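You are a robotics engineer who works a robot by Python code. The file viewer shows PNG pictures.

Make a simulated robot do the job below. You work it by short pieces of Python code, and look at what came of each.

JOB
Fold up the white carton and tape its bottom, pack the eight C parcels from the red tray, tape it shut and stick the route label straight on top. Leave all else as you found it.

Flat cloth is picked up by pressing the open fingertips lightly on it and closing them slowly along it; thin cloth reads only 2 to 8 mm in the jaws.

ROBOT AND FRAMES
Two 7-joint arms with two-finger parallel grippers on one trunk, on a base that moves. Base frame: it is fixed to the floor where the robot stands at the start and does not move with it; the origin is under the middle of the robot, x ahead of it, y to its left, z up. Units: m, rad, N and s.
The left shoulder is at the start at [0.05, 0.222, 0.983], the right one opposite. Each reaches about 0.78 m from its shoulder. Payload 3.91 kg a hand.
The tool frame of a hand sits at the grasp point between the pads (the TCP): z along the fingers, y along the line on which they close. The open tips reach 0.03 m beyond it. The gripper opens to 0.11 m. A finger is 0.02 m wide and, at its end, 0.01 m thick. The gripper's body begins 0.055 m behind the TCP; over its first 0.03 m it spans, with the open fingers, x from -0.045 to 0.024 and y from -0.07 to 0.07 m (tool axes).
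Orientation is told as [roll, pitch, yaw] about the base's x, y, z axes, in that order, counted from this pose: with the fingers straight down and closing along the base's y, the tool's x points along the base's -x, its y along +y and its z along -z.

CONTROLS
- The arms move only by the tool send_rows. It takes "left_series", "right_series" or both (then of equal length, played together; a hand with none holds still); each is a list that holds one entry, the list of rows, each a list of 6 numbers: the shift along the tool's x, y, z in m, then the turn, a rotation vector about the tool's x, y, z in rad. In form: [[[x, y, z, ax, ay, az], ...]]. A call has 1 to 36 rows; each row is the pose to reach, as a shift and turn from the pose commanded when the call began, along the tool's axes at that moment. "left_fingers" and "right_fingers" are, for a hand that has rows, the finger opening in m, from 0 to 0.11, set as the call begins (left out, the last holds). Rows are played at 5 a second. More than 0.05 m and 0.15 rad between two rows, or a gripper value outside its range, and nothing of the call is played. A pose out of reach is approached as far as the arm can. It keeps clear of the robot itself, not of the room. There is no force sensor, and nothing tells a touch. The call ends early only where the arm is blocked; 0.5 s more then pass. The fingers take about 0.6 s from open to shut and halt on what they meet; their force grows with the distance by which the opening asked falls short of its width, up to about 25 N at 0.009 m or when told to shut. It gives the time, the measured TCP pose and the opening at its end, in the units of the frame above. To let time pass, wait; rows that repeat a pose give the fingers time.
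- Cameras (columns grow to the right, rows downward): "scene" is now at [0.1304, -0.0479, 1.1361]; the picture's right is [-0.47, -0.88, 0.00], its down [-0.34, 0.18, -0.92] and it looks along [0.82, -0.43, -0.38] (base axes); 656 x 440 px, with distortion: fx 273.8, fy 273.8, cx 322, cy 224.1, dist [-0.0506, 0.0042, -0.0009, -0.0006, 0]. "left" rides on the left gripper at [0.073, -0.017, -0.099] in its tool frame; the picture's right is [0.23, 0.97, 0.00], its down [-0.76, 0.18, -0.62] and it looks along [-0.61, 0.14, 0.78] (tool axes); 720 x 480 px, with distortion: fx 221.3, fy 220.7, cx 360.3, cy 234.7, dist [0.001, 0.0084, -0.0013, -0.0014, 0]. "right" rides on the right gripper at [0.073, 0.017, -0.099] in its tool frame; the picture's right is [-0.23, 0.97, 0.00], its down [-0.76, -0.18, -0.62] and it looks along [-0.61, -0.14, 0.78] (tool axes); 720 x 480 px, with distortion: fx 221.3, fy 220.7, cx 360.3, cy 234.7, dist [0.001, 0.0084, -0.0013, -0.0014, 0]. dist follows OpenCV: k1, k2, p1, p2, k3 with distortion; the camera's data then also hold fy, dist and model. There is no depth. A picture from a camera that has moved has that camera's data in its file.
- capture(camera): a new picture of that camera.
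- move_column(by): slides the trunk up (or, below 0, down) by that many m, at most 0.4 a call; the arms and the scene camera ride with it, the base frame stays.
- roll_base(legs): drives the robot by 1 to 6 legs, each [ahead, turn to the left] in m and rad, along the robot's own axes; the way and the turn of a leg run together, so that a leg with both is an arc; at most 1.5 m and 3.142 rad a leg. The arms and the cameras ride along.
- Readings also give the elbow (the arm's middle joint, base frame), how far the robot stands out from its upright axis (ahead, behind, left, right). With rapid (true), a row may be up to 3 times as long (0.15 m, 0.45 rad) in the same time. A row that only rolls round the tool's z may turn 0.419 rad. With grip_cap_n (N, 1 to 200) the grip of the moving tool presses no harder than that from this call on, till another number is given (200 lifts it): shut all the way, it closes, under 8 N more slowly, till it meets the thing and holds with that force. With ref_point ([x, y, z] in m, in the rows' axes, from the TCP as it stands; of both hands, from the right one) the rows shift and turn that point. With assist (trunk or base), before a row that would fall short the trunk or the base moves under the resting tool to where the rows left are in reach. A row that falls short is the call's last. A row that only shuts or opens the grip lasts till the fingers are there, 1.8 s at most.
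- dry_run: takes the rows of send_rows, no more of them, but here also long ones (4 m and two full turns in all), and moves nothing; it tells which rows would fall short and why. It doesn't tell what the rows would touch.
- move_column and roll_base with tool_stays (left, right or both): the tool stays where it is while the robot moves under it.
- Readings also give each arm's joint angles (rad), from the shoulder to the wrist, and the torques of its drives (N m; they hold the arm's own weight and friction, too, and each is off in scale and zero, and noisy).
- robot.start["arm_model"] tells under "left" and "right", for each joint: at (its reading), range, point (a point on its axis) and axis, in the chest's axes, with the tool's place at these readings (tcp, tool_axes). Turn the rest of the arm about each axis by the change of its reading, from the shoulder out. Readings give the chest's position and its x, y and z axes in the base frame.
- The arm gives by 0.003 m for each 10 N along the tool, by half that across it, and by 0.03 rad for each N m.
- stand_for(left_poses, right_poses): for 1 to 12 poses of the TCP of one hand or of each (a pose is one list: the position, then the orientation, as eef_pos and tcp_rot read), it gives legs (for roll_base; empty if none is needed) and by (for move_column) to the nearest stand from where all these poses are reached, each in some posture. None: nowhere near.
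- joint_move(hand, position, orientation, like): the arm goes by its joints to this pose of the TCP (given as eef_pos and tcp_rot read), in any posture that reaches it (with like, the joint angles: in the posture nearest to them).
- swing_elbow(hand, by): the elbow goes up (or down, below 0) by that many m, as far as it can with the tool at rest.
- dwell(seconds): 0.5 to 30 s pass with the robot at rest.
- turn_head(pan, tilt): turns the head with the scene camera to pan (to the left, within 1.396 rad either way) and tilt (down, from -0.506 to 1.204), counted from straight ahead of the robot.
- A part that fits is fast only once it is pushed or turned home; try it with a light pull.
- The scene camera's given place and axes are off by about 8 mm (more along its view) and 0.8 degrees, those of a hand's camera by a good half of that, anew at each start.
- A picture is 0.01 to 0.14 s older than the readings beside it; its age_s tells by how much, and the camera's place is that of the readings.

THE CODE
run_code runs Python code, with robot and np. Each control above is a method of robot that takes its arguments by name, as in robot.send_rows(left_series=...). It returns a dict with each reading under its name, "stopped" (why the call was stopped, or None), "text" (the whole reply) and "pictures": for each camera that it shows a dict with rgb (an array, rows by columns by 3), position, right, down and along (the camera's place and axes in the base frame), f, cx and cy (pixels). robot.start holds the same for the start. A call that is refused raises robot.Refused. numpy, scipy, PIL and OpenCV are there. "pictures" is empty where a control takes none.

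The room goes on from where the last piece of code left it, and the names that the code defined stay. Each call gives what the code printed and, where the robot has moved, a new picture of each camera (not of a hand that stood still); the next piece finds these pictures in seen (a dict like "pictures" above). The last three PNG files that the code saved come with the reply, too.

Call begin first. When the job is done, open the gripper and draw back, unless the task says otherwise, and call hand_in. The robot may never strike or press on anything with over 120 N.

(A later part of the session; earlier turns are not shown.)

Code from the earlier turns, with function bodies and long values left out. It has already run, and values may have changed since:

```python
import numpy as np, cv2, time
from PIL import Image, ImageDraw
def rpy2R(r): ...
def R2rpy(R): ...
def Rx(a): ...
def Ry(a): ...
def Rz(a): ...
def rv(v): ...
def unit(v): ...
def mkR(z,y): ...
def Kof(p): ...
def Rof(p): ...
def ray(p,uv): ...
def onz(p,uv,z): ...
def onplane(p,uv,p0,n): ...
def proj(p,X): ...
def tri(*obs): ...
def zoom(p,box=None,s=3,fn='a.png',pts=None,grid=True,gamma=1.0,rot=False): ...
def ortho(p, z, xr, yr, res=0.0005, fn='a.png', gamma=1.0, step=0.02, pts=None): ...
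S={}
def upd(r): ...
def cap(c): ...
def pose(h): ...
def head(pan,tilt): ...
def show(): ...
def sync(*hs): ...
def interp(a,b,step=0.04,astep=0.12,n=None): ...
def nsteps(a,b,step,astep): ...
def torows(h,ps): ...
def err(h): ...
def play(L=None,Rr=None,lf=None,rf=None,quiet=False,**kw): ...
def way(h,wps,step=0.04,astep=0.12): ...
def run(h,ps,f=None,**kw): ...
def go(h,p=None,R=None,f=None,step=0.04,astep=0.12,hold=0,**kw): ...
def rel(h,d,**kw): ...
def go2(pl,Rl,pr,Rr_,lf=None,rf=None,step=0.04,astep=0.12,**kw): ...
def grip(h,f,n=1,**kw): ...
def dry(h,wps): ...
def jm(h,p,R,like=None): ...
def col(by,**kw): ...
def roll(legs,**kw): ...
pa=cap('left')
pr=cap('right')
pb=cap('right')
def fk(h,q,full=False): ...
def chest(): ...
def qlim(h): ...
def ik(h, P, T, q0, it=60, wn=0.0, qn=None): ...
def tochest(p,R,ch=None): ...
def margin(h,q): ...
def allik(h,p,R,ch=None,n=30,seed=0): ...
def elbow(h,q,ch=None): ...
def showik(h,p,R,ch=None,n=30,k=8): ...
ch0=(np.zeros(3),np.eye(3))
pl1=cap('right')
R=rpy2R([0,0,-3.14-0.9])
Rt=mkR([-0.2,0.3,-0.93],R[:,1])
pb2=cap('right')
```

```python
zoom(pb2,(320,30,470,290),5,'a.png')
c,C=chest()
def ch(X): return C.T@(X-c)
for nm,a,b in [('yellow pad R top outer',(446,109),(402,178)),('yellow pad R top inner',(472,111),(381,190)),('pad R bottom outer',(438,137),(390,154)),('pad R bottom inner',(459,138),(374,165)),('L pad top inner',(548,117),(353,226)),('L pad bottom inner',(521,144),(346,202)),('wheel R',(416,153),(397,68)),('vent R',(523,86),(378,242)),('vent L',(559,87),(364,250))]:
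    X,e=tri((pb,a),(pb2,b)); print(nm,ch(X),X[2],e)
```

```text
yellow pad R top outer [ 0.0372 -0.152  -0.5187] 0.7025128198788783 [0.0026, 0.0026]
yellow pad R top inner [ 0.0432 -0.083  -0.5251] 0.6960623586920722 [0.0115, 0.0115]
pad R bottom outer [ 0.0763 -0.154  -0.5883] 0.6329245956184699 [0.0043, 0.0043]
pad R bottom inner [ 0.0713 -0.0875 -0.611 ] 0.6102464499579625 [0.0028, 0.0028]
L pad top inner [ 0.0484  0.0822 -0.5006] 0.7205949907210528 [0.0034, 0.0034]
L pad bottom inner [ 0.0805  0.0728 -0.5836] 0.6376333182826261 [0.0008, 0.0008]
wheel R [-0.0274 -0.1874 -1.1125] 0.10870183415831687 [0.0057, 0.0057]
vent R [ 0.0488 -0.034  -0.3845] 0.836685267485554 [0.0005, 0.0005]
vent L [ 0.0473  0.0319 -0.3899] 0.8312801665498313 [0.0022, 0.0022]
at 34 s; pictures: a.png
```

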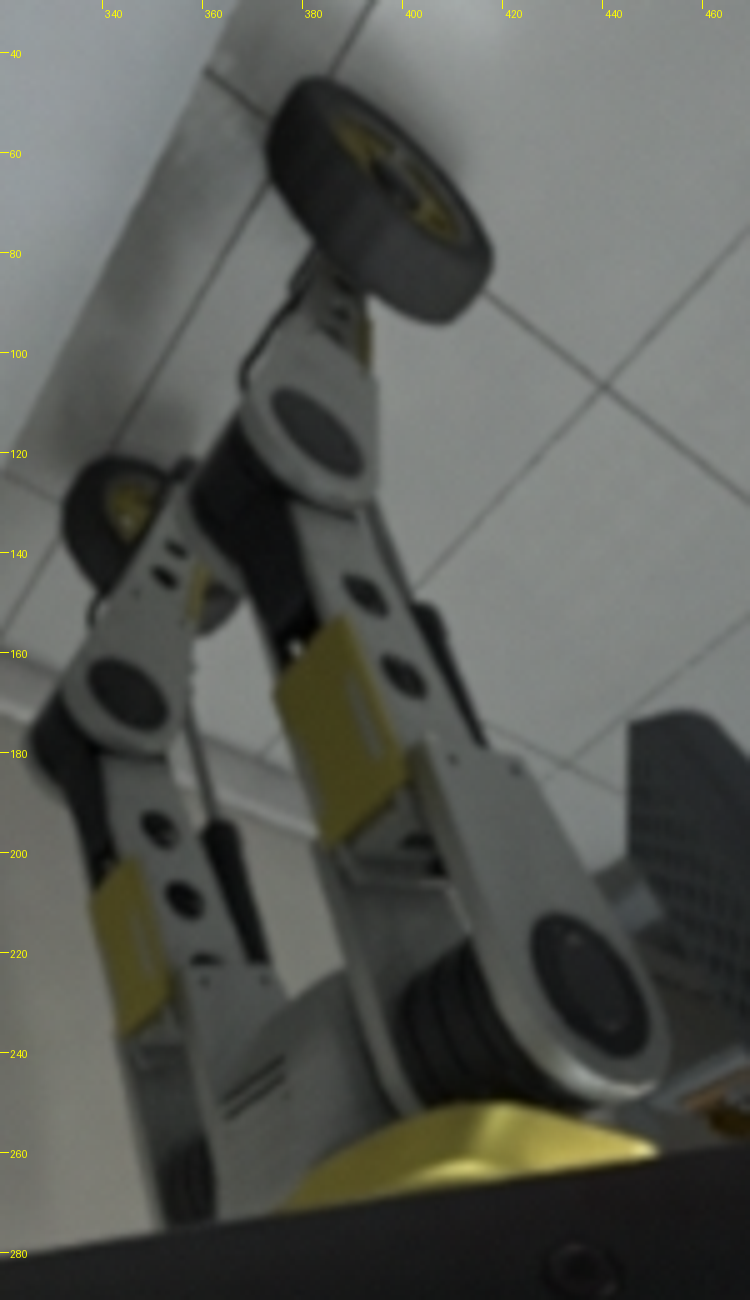

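```python
import pickle
def capx(h):
    p=cap(h)
    if h!='scene': p['tool']=pose(h)
    p['cam']=h; p['chest']=chest(); p['head']=S['head pan, tilt']
    return p
L0=[tri((pl1,a),(pb2,b)) for a,b in [((489,42),(136,110)),((461,106),(119,45)),((392,85),(245,105)),((411,16),(238,147))]]
for l in L0: print(l)
LC=np.array([l[0] for l in L0]); lc=LC.mean(0)
def lookpose(h,target,yaw,dist,elev,camtilt=0.35):
    # camera at dist from target, seen along azimuth yaw, elev below horizontal; target lies camtilt rad ahead of tool z
    d=np.array([np.cos(yaw)*np.cos(elev),np.sin(yaw)*np.cos(elev),-np.sin(elev)])
    R=rpy2R([0,-(np.pi/2-elev-camtilt),yaw])
    cam=np.array(target)-d*dist
    return cam-R@np.array([0.073,0.017 if h=='right' else -0.017,-0.099]),R
calR=[capx('right')]
go('right',[0.60,-0.40,1.02],rpy2R([0,0,2.3]))
calR.append(capx('right'))
for yaw,dist,elev in [(-2.9,0.26,1.35),(-2.0,0.26,1.3),(-1.0,0.26,1.25),(0,0.24,1.2),(0.4,0.28,0.9)]:
    P,R=lookpose('right',lc,yaw,dist,elev); print(yaw,P,R2rpy(R), dry('right',[(P,R)])[:150])
```

```text
(array([ 0.7745, -0.2342,  0.8268]), [0.0027, 0.0027])
(array([ 0.7671, -0.3083,  0.8287]), [0.0036, 0.0036])
(array([ 0.6572, -0.2971,  0.8277]), [0.0027, 0.0027])
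(array([ 0.6649, -0.2242,  0.8248]), [0.003, 0.003])
right at [ 0.6011 -0.4004  1.0203] rpy [-0.001 -0.002  2.302] err mm [ 1.1 -0.4  0.3] rot [0.002 0.001 0.002] w 0.11
-2.9 [ 0.7093 -0.2501  0.9731] [ 0.      0.1292 -2.9   ] every row is in reach
-2.0 [ 0.7024 -0.2547  0.9731] [ 0.      0.0792 -2.    ] every row is in reach
-1.0 [ 0.6952 -0.2651  0.9726] [ 0.      0.0292 -1.    ] every row is in reach
0 [ 0.704  -0.2829  0.9532] [ 0.     -0.0208  0.    ] right hand would fall short: row 3, 4 (row 3: joint 6, 7 at its end (1 is at the shoulder); short by 0.008 m and 0.122 rad; another posture of the arm
0.4 [ 0.6548 -0.3102  0.9754] [ 0.     -0.3208  0.4   ] every row is in reach
at 36 s; pictures: scene, right
```

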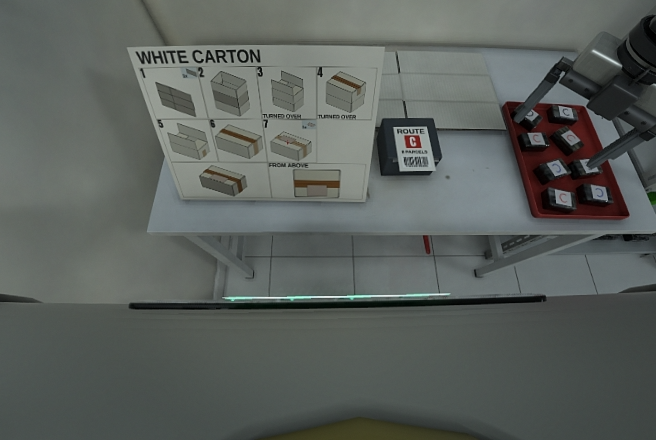

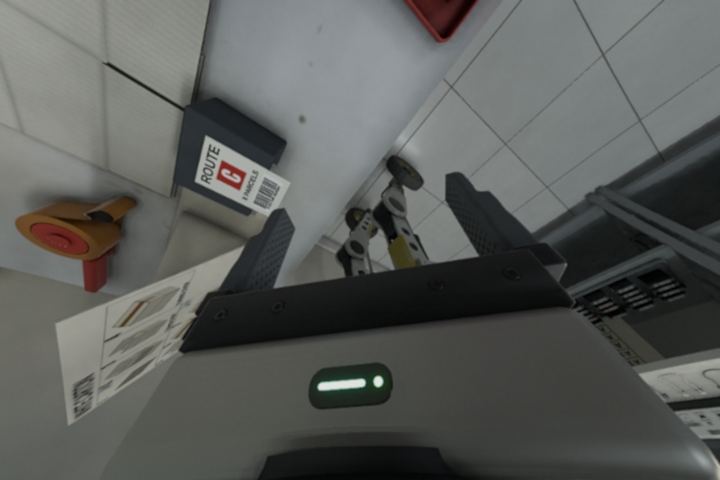

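```python
for P,rpy in [([0.66,-0.33,0.98],[0,0,-3.1]),([0.72,-0.32,0.98],[0,0,-2.3]),([0.66,-0.31,0.97],[0,0,-1.1]),([0.64,-0.31,0.96],[0,-0.2,0.0]),([0.60,-0.36,0.92],[0,-0.5,0.3])]:
    go('right',P,rpy2R(rpy)); robot.dwell(seconds=0.5); calR.append(capx('right'))
def sheet(ps,fn='a.png',box=(0,0,720,330),cols=2,s=1.0,pts=None):
    ims=[zoom(p,box,s,None,grid=False,pts=None if pts is None else proj(p,pts)) for p in ps]
    w,h=ims[0].size; rows=(len(ims)+cols-1)//cols
    o=Image.new('RGB',(w*cols,h*rows))
    for i,m in enumerate(ims): o.paste(m,((i%cols)*w,(i//cols)*h))
    o.save(fn)
sheet(calR,pts=LC)
zoom(calR[-1],(100,0,620,280),3,'b.png')
```

```text
right at [ 0.6604 -0.3307  0.9801] rpy [ 0.004 -0.006 -3.099] err mm [ 0.4 -0.7  0.1] rot [-0.004  0.006  0.001] w 0.11
right at [ 0.7204 -0.3187  0.9792] rpy [-0.001 -0.004 -2.297] err mm [ 0.4  1.3 -0.8] rot [-0.002  0.003  0.003] w 0.11
right at [ 0.66   -0.3097  0.9696] rpy [-0.001 -0.005 -1.094] err mm [ 0.   0.3 -0.4] rot [-0.005 -0.001  0.006] w 0.11
right at [ 0.6401 -0.3093  0.9585] rpy [-0.001 -0.197  0.007] err mm [ 0.1  0.7 -1.5] rot [-0.001  0.003  0.007] w 0.11
right at [ 0.6007 -0.3601  0.9203] rpy [-0.004 -0.493  0.311] err mm [ 0.7 -0.1  0.3] rot [-0.005  0.006  0.009] w 0.11
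at 48 s; pictures: scene, right, a.png, b.png
```

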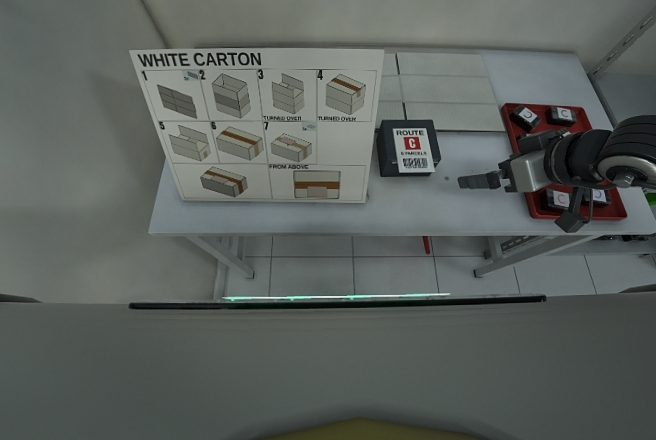

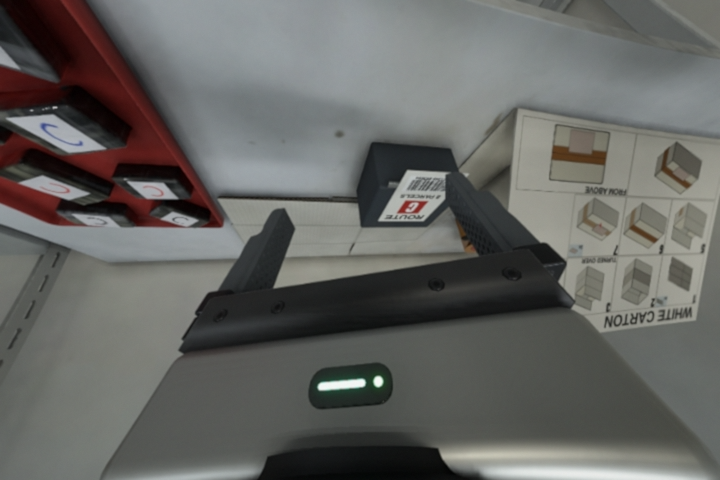

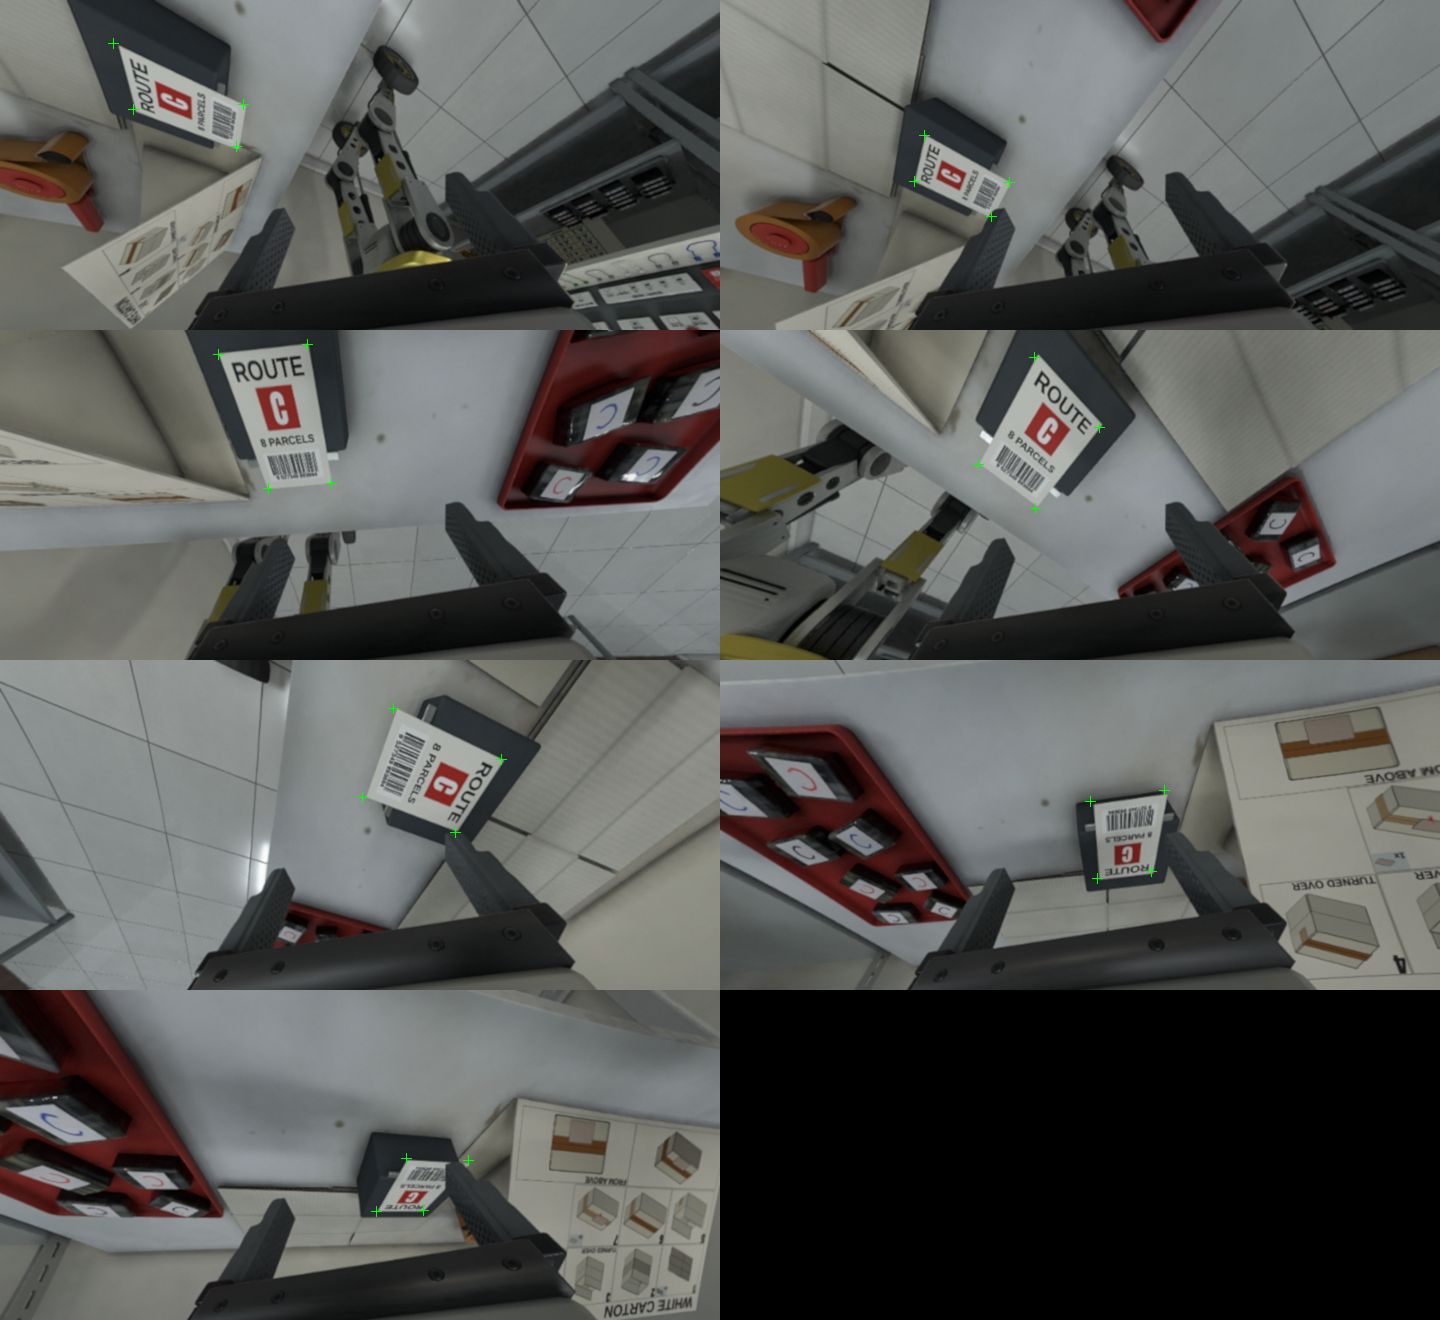

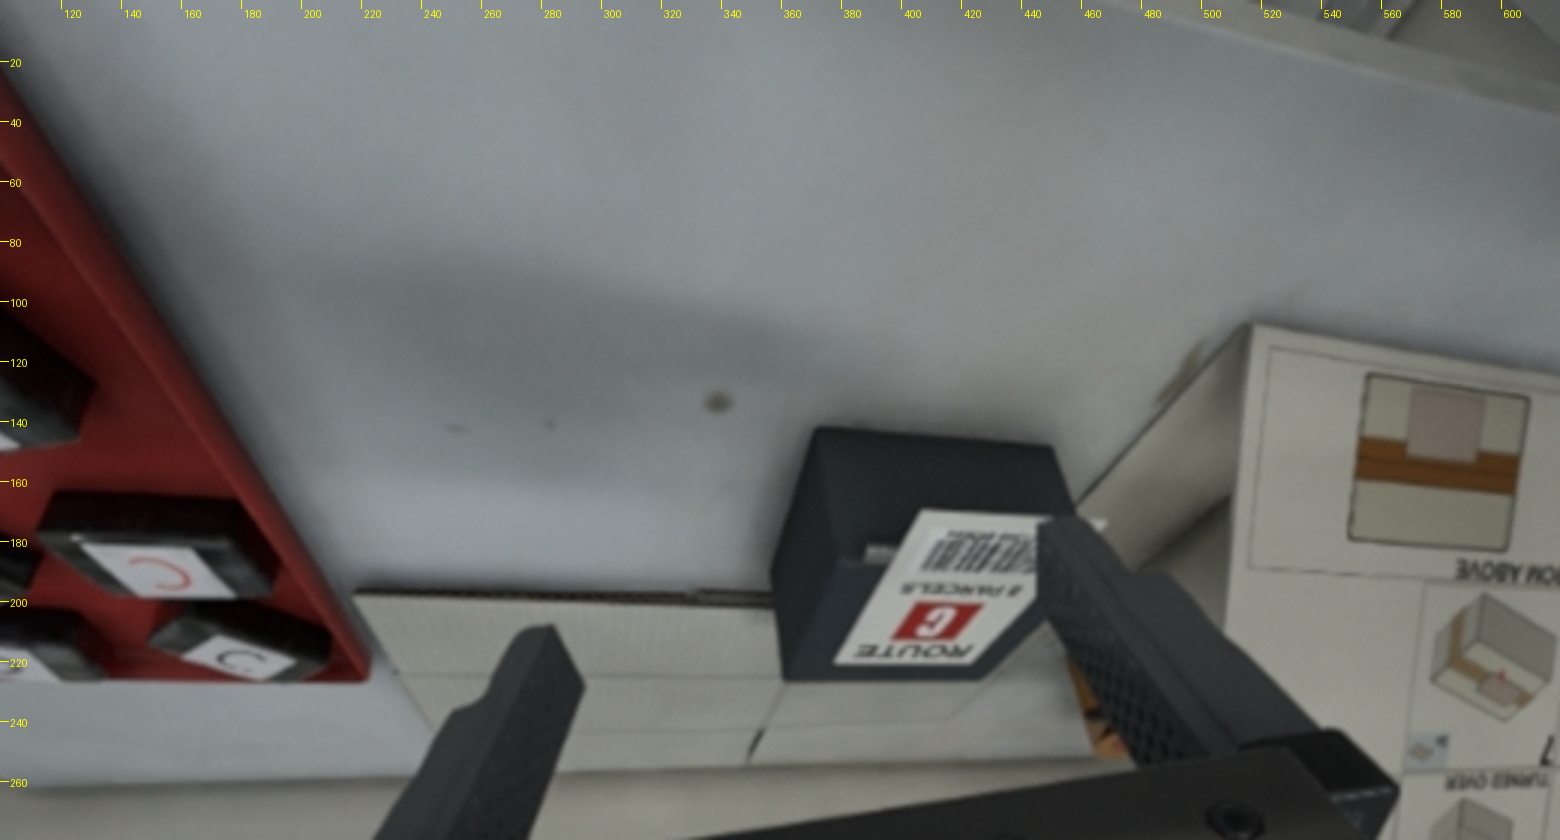

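```python
lib6=r'''
from scipy.optimize import least_squares
def quad_refine(p,uv,w=7):
    # refine a bright quadrilateral by edge fits (undistorted)
    g=cv2.cvtColor(p['rgb'],cv2.COLOR_RGB2GRAY).astype(np.float32); uv=np.array(uv,float)
    from scipy.ndimage import map_coordinates
    for it,ww in enumerate((w,3)):
        c=uv.mean(0); lines=[]
        for i in range(4):
            a,b=uv[i],uv[(i+1)%4]; t=unit(b-a); n=np.array([-t[1],t[0]]); n*=np.sign(n@(a-c))
            P=[]
            for s in np.linspace(0.1,0.9,25):
                o=a+(b-a)*s; ss=np.arange(-ww,ww+.01,0.25); X=o+ss[:,None]*n
                v=map_coordinates(g,[X[:,1],X[:,0]],order=3,mode='nearest'); d=-np.gradient(v); k=np.argmax(d); P.append(X[k])
            P=np.array(P,np.float32); vx,vy,x0,y0=cv2.fitLine(P,cv2.DIST_L1,0,0.01,0.01).ravel()
            lines.append(np.cross([x0,y0,1],[x0+vx,y0+vy,1]))
        uv=np.array([(lambda q:q[:2]/q[2])(np.cross(lines[i-1],lines[i])) for i in range(4)])
    return uv
def blob(p,uv,w=7):
    g=cv2.cvtColor(p['rgb'],cv2.COLOR_RGB2GRAY).astype(np.float32); g=cv2.GaussianBlur(g,(0,0),1.0)
    u,v=np.round(uv).astype(int)
    if u<w+3 or v<w+3 or u>g.shape[1]-w-4 or v>g.shape[0]-w-4: return np.array([np.nan,np.nan])
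    s=g[v-w:v+w+1,u-w:u+w+1]; d=np.median(s)-s; d=np.maximum(d-0.5*d.max(),0)
    Y,X=np.mgrid[v-w:v+w+1,u-w:u+w+1]; return np.array([(d*X).sum(),(d*Y).sum()])/d.sum()
CAL={'left':np.zeros(6),'right':np.zeros(6),'scene':np.zeros(6)}
def fix(p,d=None):
    q=dict(p)
    if 'raw' not in q: q['raw']=(np.array(p['position']),Rof(p))
    if d is None: d=CAL[p['cam']]
    o,R=q['raw']; U,_,Vt=np.linalg.svd(R); R=U@Vt; R2=R@rv(d[3:])
    q['position']=o+R@d[:3]; q['right'],q['down'],q['along']=R2.T
    return q
def capx(h):
    p=cap(h)
    if h!='scene': p['tool']=pose(h)
    p['cam']=h; p['chest']=chest(); p['head']=S['head pan, tilt']; p['w']=S.get(h+'_width')
    return fix(p)
def sheet(ps,fn='a.png',box=(0,0,720,330),cols=2,s=1.0,pts=None,uvs=None,gamma=1.0):
    ims=[zoom(p,box,s,None,grid=False,gamma=gamma,pts=uvs[i] if uvs is not None else (None if pts is None else proj(p,pts))) for i,p in enumerate(ps)]
    w,h=ims[0].size; rows=(len(ims)+cols-1)//cols
    o=Image.new('RGB',(w*cols,h*rows))
    for i,m in enumerate(ims): o.paste(m,((i%cols)*w,(i//cols)*h))
    o.save(fn)
'''
open('lib6.py','w').write(lib6); exec(lib6)
spot=np.array([0.68,-0.362,0.75])
obs=[]
for p in calR:
    uv=quad_refine(p,proj(p,LC),6); b=blob(p,proj(p,spot),8); obs.append(np.vstack([uv,b]))
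sheet(calR,uvs=obs)
for o in obs: print(np.round(o,1).tolist())
```

```text
[[135.7, 111.4], [117.8, 44.8], [245.7, 105.4], [238.1, 149.5], [nan, nan]]
[[194.0, 181.2], [205.1, 134.3], [290.3, 182.2], [271.4, 218.0], [301.4, 119.0]]
[[217.9, 23.1], [308.0, 13.1], [331.6, 152.7], [267.5, 158.7], [380.3, 107.7]]
[[317.7, 23.5], [382.2, 94.6], [317.3, 176.3], [258.9, 133.1], [368.2, 167.9]]
[[503.8, 99.7], [456.5, 171.5], [365.6, 136.8], [396.8, 48.1], [367.3, 170.3]]
[[432.7, 213.0], [379.0, 219.4], [373.1, 143.8], [447.2, 133.4], [324.6, 142.6]]
[[423.1, 220.9], [376.8, 220.9], [406.6, 169.7], [470.8, 172.1], [339.0, 133.9]]
at 48 s; pictures: a.png
```

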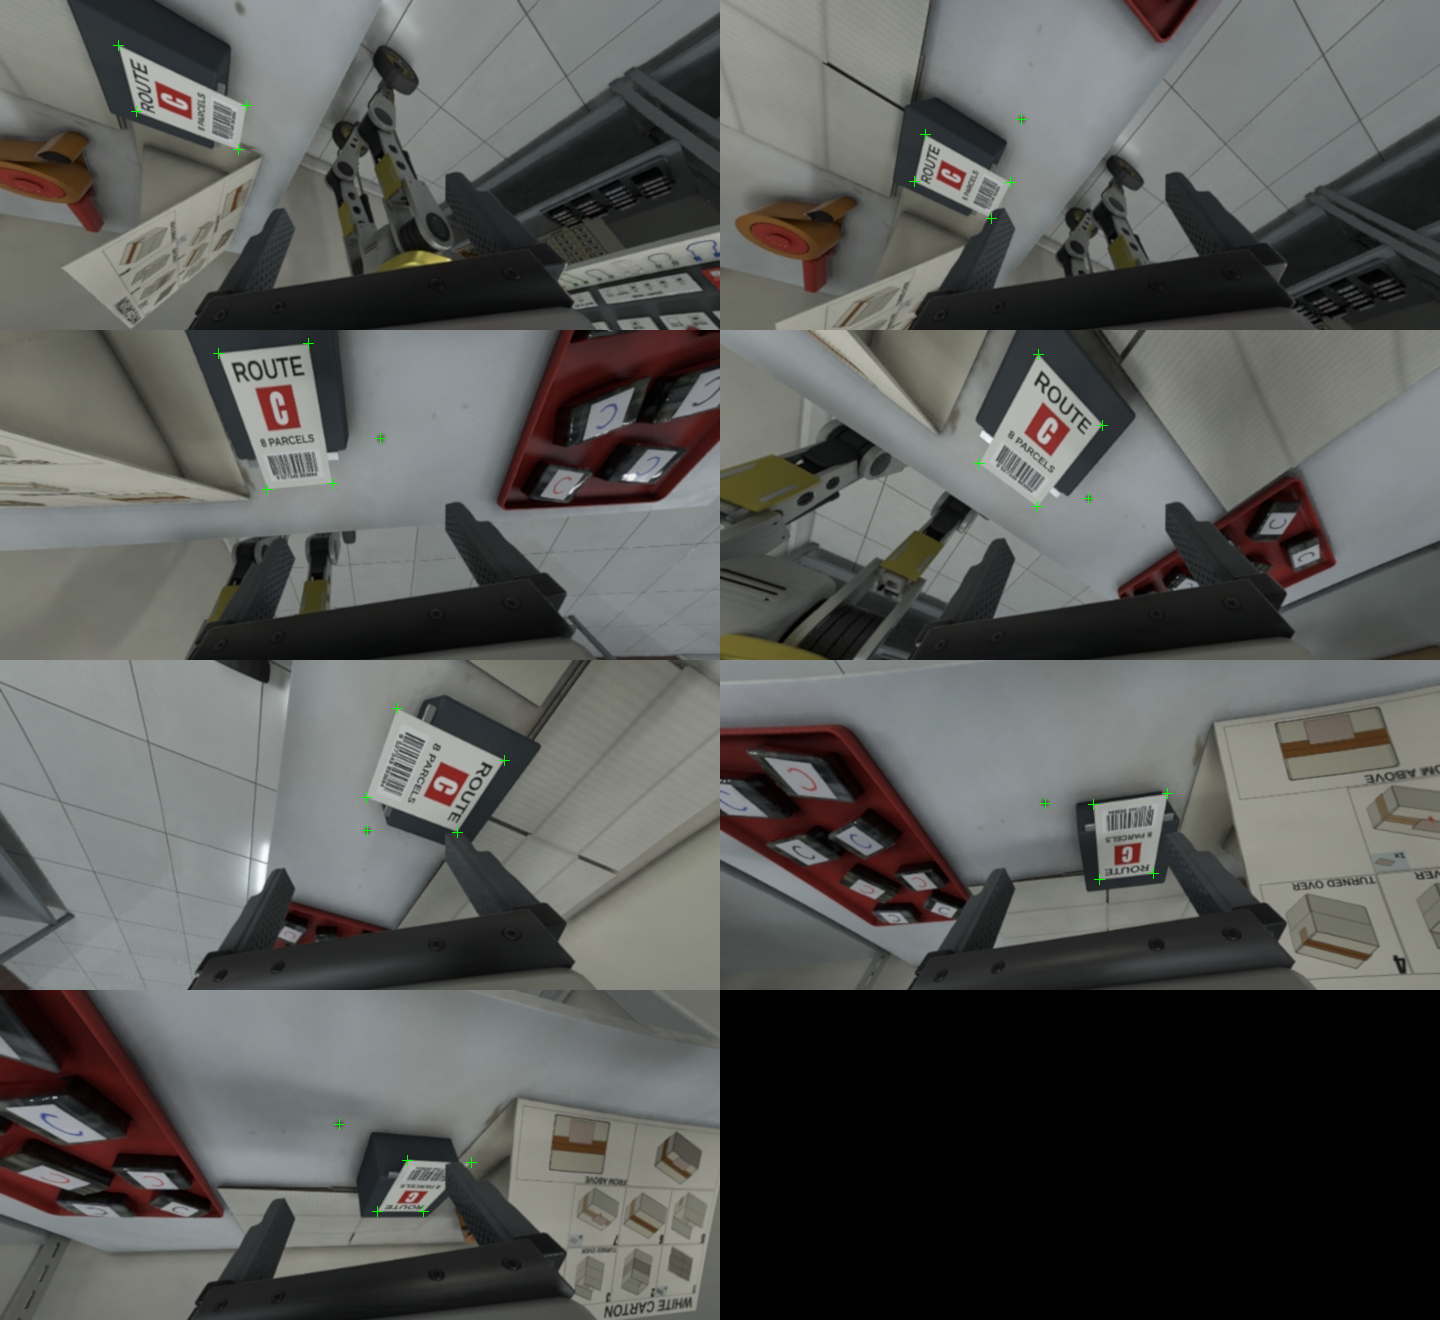

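```python
def res(x):
    d=x[:6]; X=x[6:].reshape(-1,3); r=[]
    for p,o in zip(calR,obs):
        e=(proj(fix(p,d),X)-o); r.append(np.nan_to_num(e).ravel())
    r.append(d[:3]/0.004*0.5); r.append(d[3:]/0.008*0.5)
    return np.concatenate(r)
x0=np.r_[np.zeros(6),LC.ravel(),spot]
print('before',np.sqrt(np.mean(res(x0)**2)))
so=least_squares(res,x0,loss='soft_l1',x_scale=0.001); print('after',np.sqrt(np.mean(so.fun**2)))
print(so.x[:6]); X=so.x[6:].reshape(-1,3); print(X)
print([np.linalg.norm(X[i]-X[(i+1)%4]) for i in range(4)])
print(np.round(so.fun[:70].reshape(7,10),1))
CAL['right']=so.x[:6]; LC=X[:4]; spot=X[4]
calR=[fix(p) for p in calR]
```

```text
before 1.9584982687153265
after 0.3676046935312136
[-0.002   0.0015 -0.0076 -0.0004  0.0028 -0.003 ]
[[ 0.7793 -0.2308  0.8272]
 [ 0.772  -0.3068  0.8269]
 [ 0.6589 -0.2956  0.827 ]
 [ 0.6659 -0.2199  0.8269]
 [ 0.681  -0.3606  0.7519]]
[np.float64(0.0762873151297455), np.float64(0.11365879793875255), np.float64(0.07601154970142299), np.float64(0.11385469357680626)]
[[-0.3  0.1 -0.2  0.1 -0.2  0.7  0.   0.2  0.   0. ]
 [ 0.4 -0.1  0.   0.2 -0.2 -0.1  0.2 -0.1 -0.3  0.2]
 [ 0.5  0.1  0.2  0.1  0.2 -0.   0.2 -0.1  0.1  0.1]
 [-0.4 -0.1 -0.2 -0.1 -0.2 -0.2 -0.4 -0.3 -0.   0.1]
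 [ 0.7  0.3  0.4  0.5  0.1  0.5 -0.2 -0.2  0.6  0.6]
 [ 0.1 -0.3 -0.2 -0.6 -0.  -0.6  0.1 -0.6  0.2 -0.6]
 [ 0.1  0.1  0.1 -0.2 -0.2 -0.1 -1.5  1.  -0.1 -0.1]]
at 48 s; pictures: none, as the robot has not moved
```

```python
zoom(calR[2],(0,0,720,280),2.4,'a.png'); zoom(calR[1],(0,0,560,440),2.8,'b.png'); zoom(calR[5],(0,0,720,330),2.4,'c.png')
```

```text
at 48 s; pictures: a.png, b.png, c.png
```

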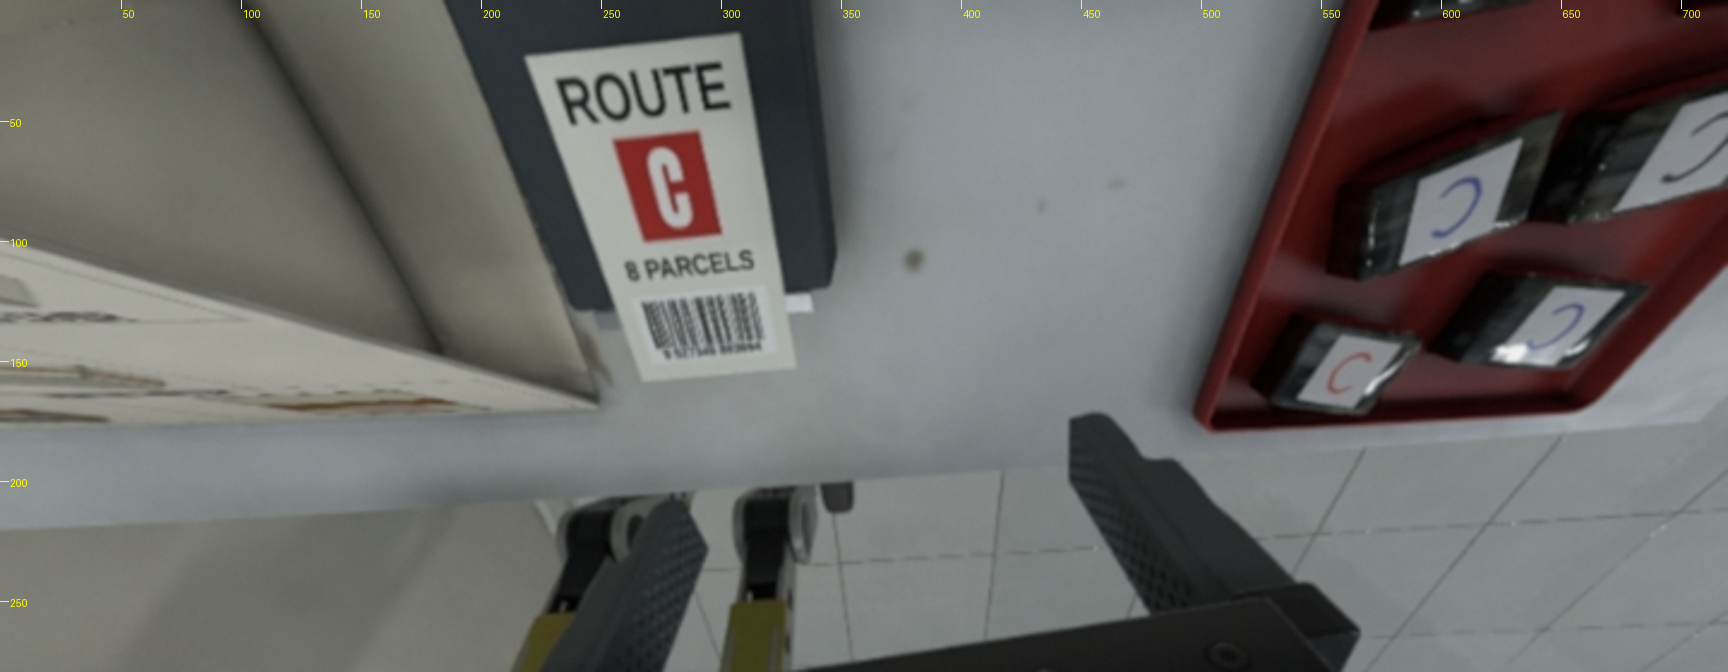

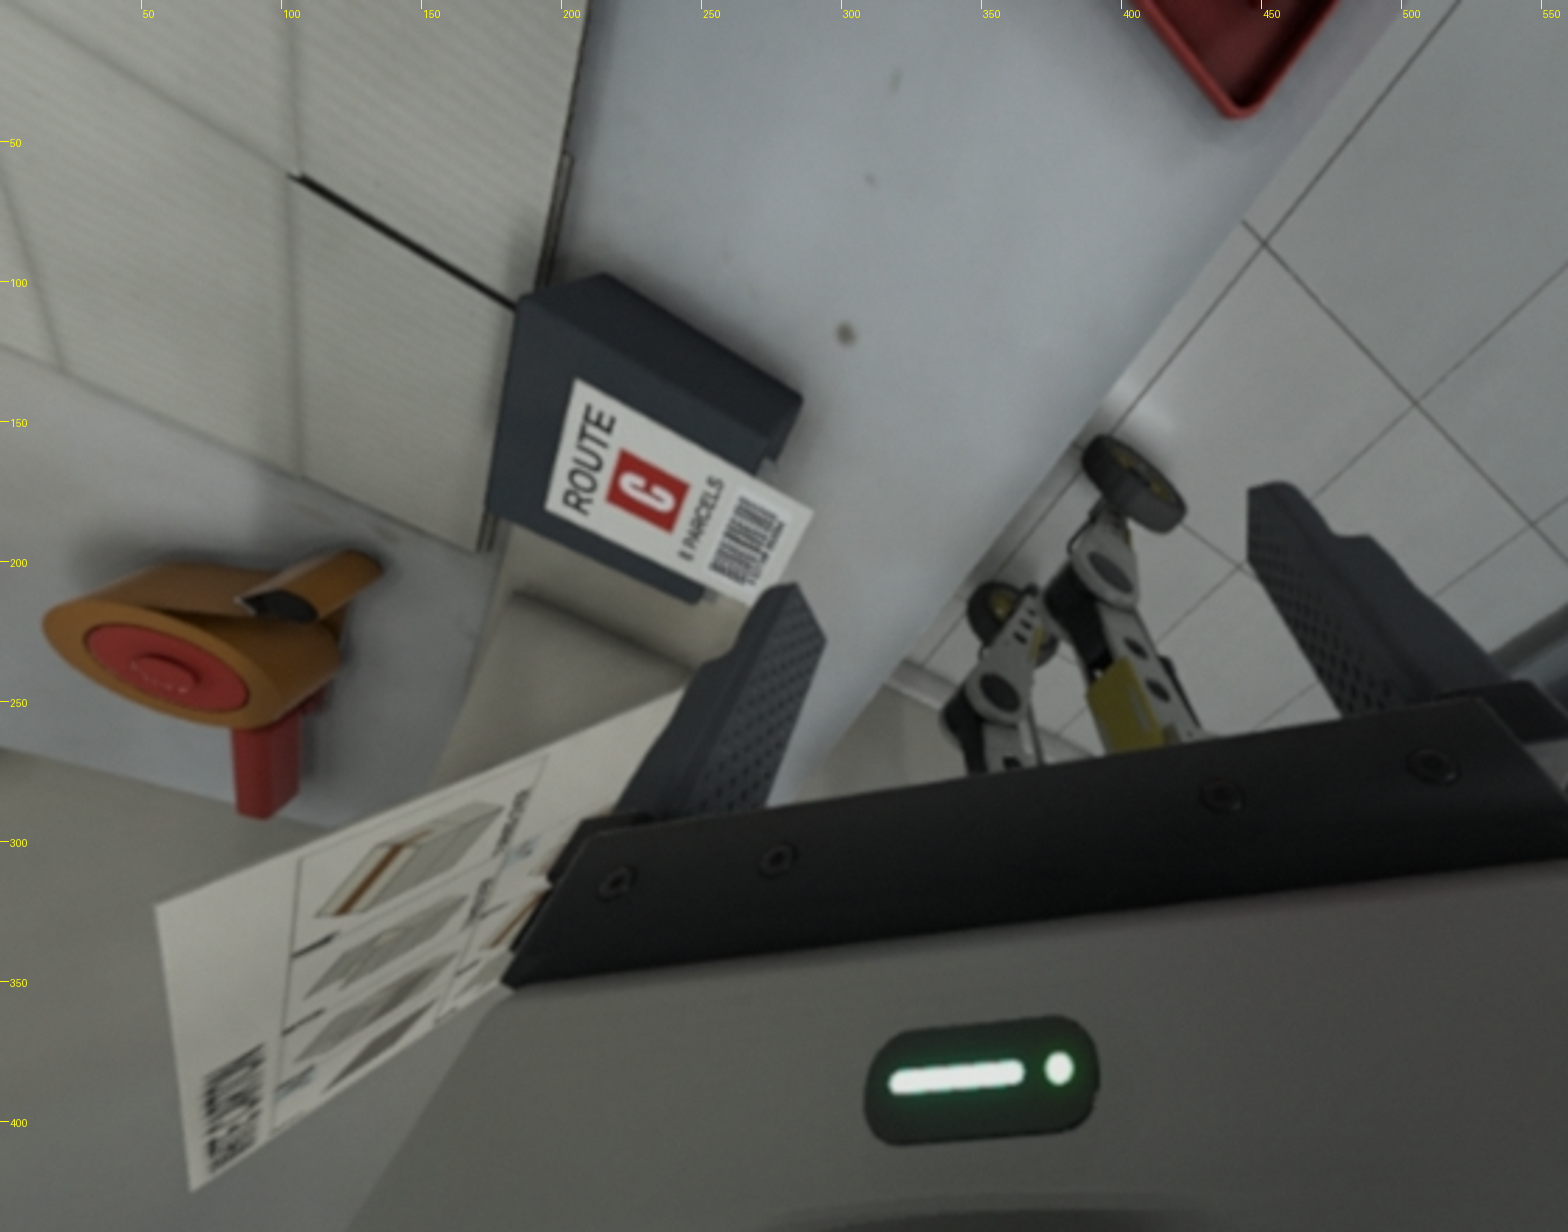

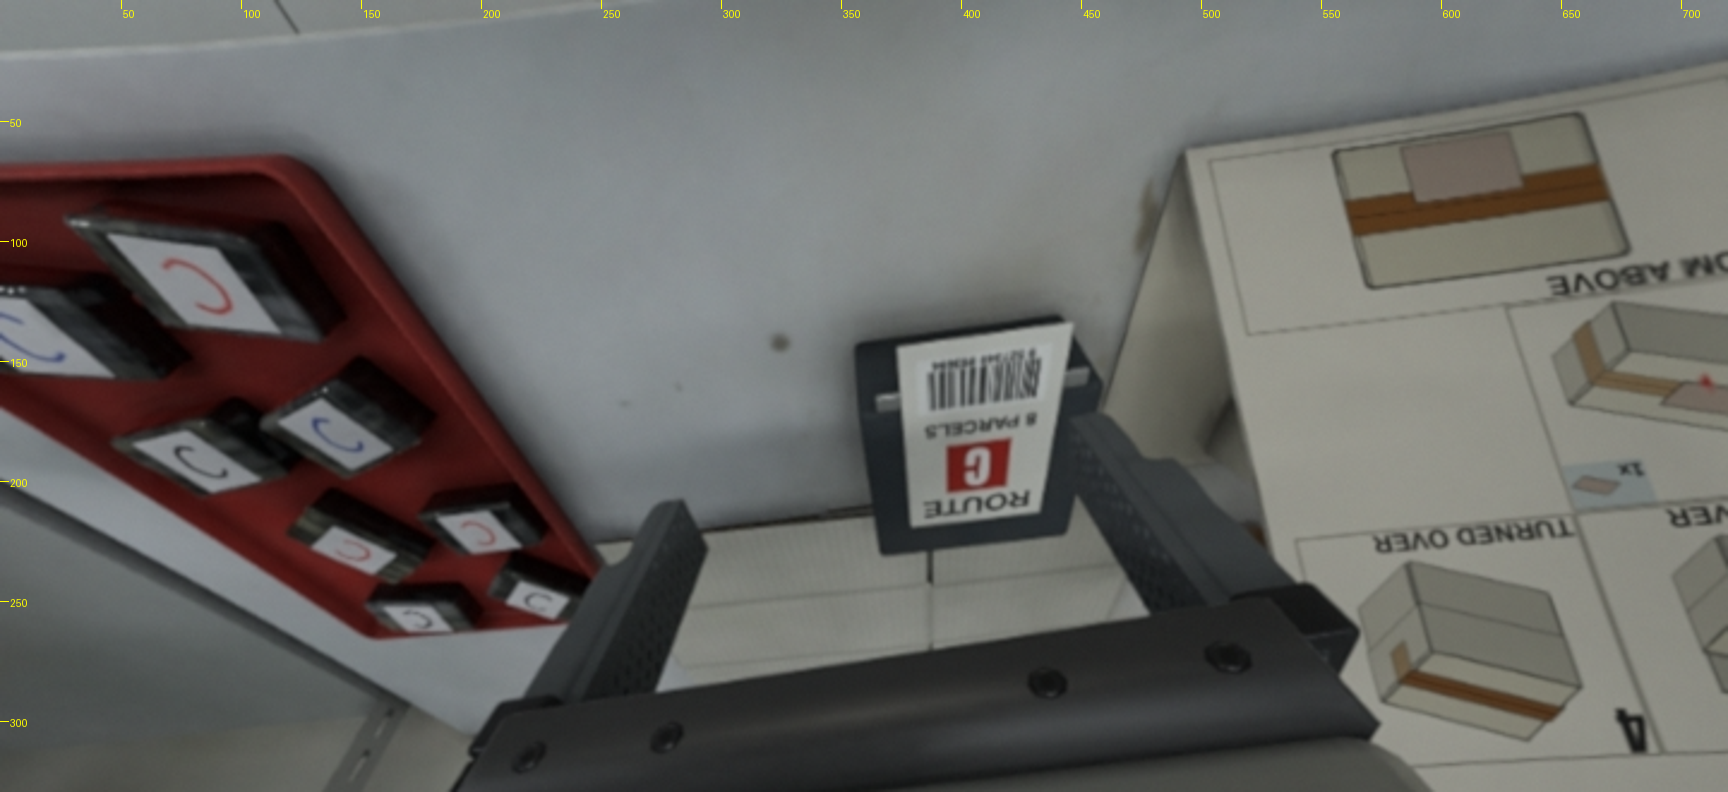

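```python
E=onz(calR[2],[(0,220),(200,210),(400,197.5),(600,183),(706,174.5)],0.752); print(E)
k=np.polyfit(E[:,1],E[:,0],1); print(k, -np.arctan(k[0]))
print('card TR',tri((calR[1],(55,323)),(calR[0],(62,267))))
print('card TL',tri((calR[1],(68,425)),(calR[0],(131,329))))
print('card BR',tri((calR[2],(249,168)),(calR[5],(494,62))))
print('disp back right top',tri((calR[1],(184.5,106)),(calR[5],(367,231))))
print('disp front right bottom',tri((calR[1],(286,142)),(calR[5],(356,143))))
```

```text
[[ 0.6217  0.3154  0.752 ]
 [ 0.5814 -0.0271  0.752 ]
 [ 0.5415 -0.3762  0.752 ]
 [ 0.5066 -0.6969  0.752 ]
 [ 0.4904 -0.8416  0.752 ]]
[0.1132 0.5852] -0.11270591000078806
card TR (array([ 0.7943, -0.1529,  1.0087]), [0.0002, 0.0002])
card TL (array([0.8621, 0.3187, 1.0052]), [0.001, 0.001])
card BR (array([ 0.638 , -0.1523,  0.756 ]), [0.0005, 0.0005])
disp back right top (array([ 0.7963, -0.3285,  0.8248]), [0.0003, 0.0003])
disp front right bottom (array([ 0.6905, -0.3188,  0.7561]), [0.0002, 0.0002])
at 48 s; pictures: none, as the robot has not moved
```

```python
lib7=r'''
TH=-0.11; OO=np.array([0.545,-0.35,0.752]); RW=Rz(-TH)
def toW(p): return (np.array(p,float)-OO)@RW.T
def fromW(p): return np.array(p,float)@RW+OO
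def picW(p):
    q=dict(p)
    if q.get('inW'): return q
    if 'raw' in q:
        o,R=q.pop('raw'); q['position']=o; q['right'],q['down'],q['along']=R.T
    q['position']=toW(q['position'])
    for k in('right','down','along'): q[k]=RW@np.array(q[k])
    q['inW']=True
    return q
def upd(r):
    for k,v in r.items():
        if k=='pictures': continue
        if k.endswith('eef_pos') or k.endswith('_elbow') or k=='chest position': v=np.round(toW(v),4)
        elif k.endswith('tcp_rot'): v=np.round(R2rpy(RW@rpy2R(v)),4)
        elif k=='chest axes': v=np.array(v)@RW.T
        elif k=='robot x, y, heading': v=np.round(np.r_[toW([v[0],v[1],0])[:2],v[2]-TH],4)
        S[k]=v
    if r.get('stopped'): print('STOPPED:',r['stopped'])
    return r
def cap(c):
    r=robot.capture(camera=c); upd(r); return picW(r['pictures'][c])
def jm(h,p,R,like=None):
    a=dict(hand=h,position=[float(v) for v in fromW(p)],orientation=[float(v) for v in R2rpy(RW.T@R)])
    if like is not None: a['like']=[float(v) for v in like]
    r=upd(robot.joint_move(**a)); sync(h); print(h,'at',pose(h)[0],np.array(S[h+'_tcp_rot']),'q',S[h+'_joint angles']); return r
def wait(t): upd(robot.dwell(seconds=t))
'''
open('lib7.py','w').write(lib7); exec(lib7)
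calR=[fix(picW(p)) for p in calR]; LC=toW(LC); spot=toW(spot)
pa['cam']='left'; pa=fix(picW(pa)); pr['cam']='right'; pr=fix(picW(pr))
wait(0.5); sync(); show(); print(LC,spot)
print(toW([[0.7943,-0.1529,1.0087],[0.638,-0.1523,0.756],[0.7963,-0.3285,0.8248],[0.6905,-0.3188,0.7561]]))
ortho(pr,0.0,(-0.05,0.62),(-0.55,0.35),res=0.0006,fn='a.png',step=0.05)
ortho(pa,0.0,(0.2,0.62),(0.0,0.75),res=0.0005,fn='b.png',step=0.05)
```

```text
left [0.1248 0.4644 0.4978] [ 0.002 -0.099  0.009] w 0.1102 q [2.105, 0.677, -1.569, 1.681, -1.197, 1.803, -2.094] elb [-0.0455  0.6951  0.5987]
right [ 0.0564 -0.004   0.1684] [-0.004 -0.492  0.419] w 0.11 q [1.229, 1.531, -1.794, 2.255, -2.251, 0.714, -2.564] elb [-0.2173 -0.218   0.4583]
base [-0.3025  0.3016  0.007 ] chest [-0.2991  0.3001  0.4736] travel [-0.468, 0.014] t 48.5
[[0.2198 0.1442 0.0752]
 [0.2209 0.0679 0.0749]
 [0.1073 0.0666 0.075 ]
 [0.1059 0.1426 0.0749]] [ 0.1363  0.0044 -0.0001]
[[0.2262 0.2233 0.2567]
 [0.0707 0.2067 0.004 ]
 [0.2474 0.049  0.0728]
 [0.1412 0.047  0.0041]]
at 48 s; pictures: scene, a.png, b.png
```

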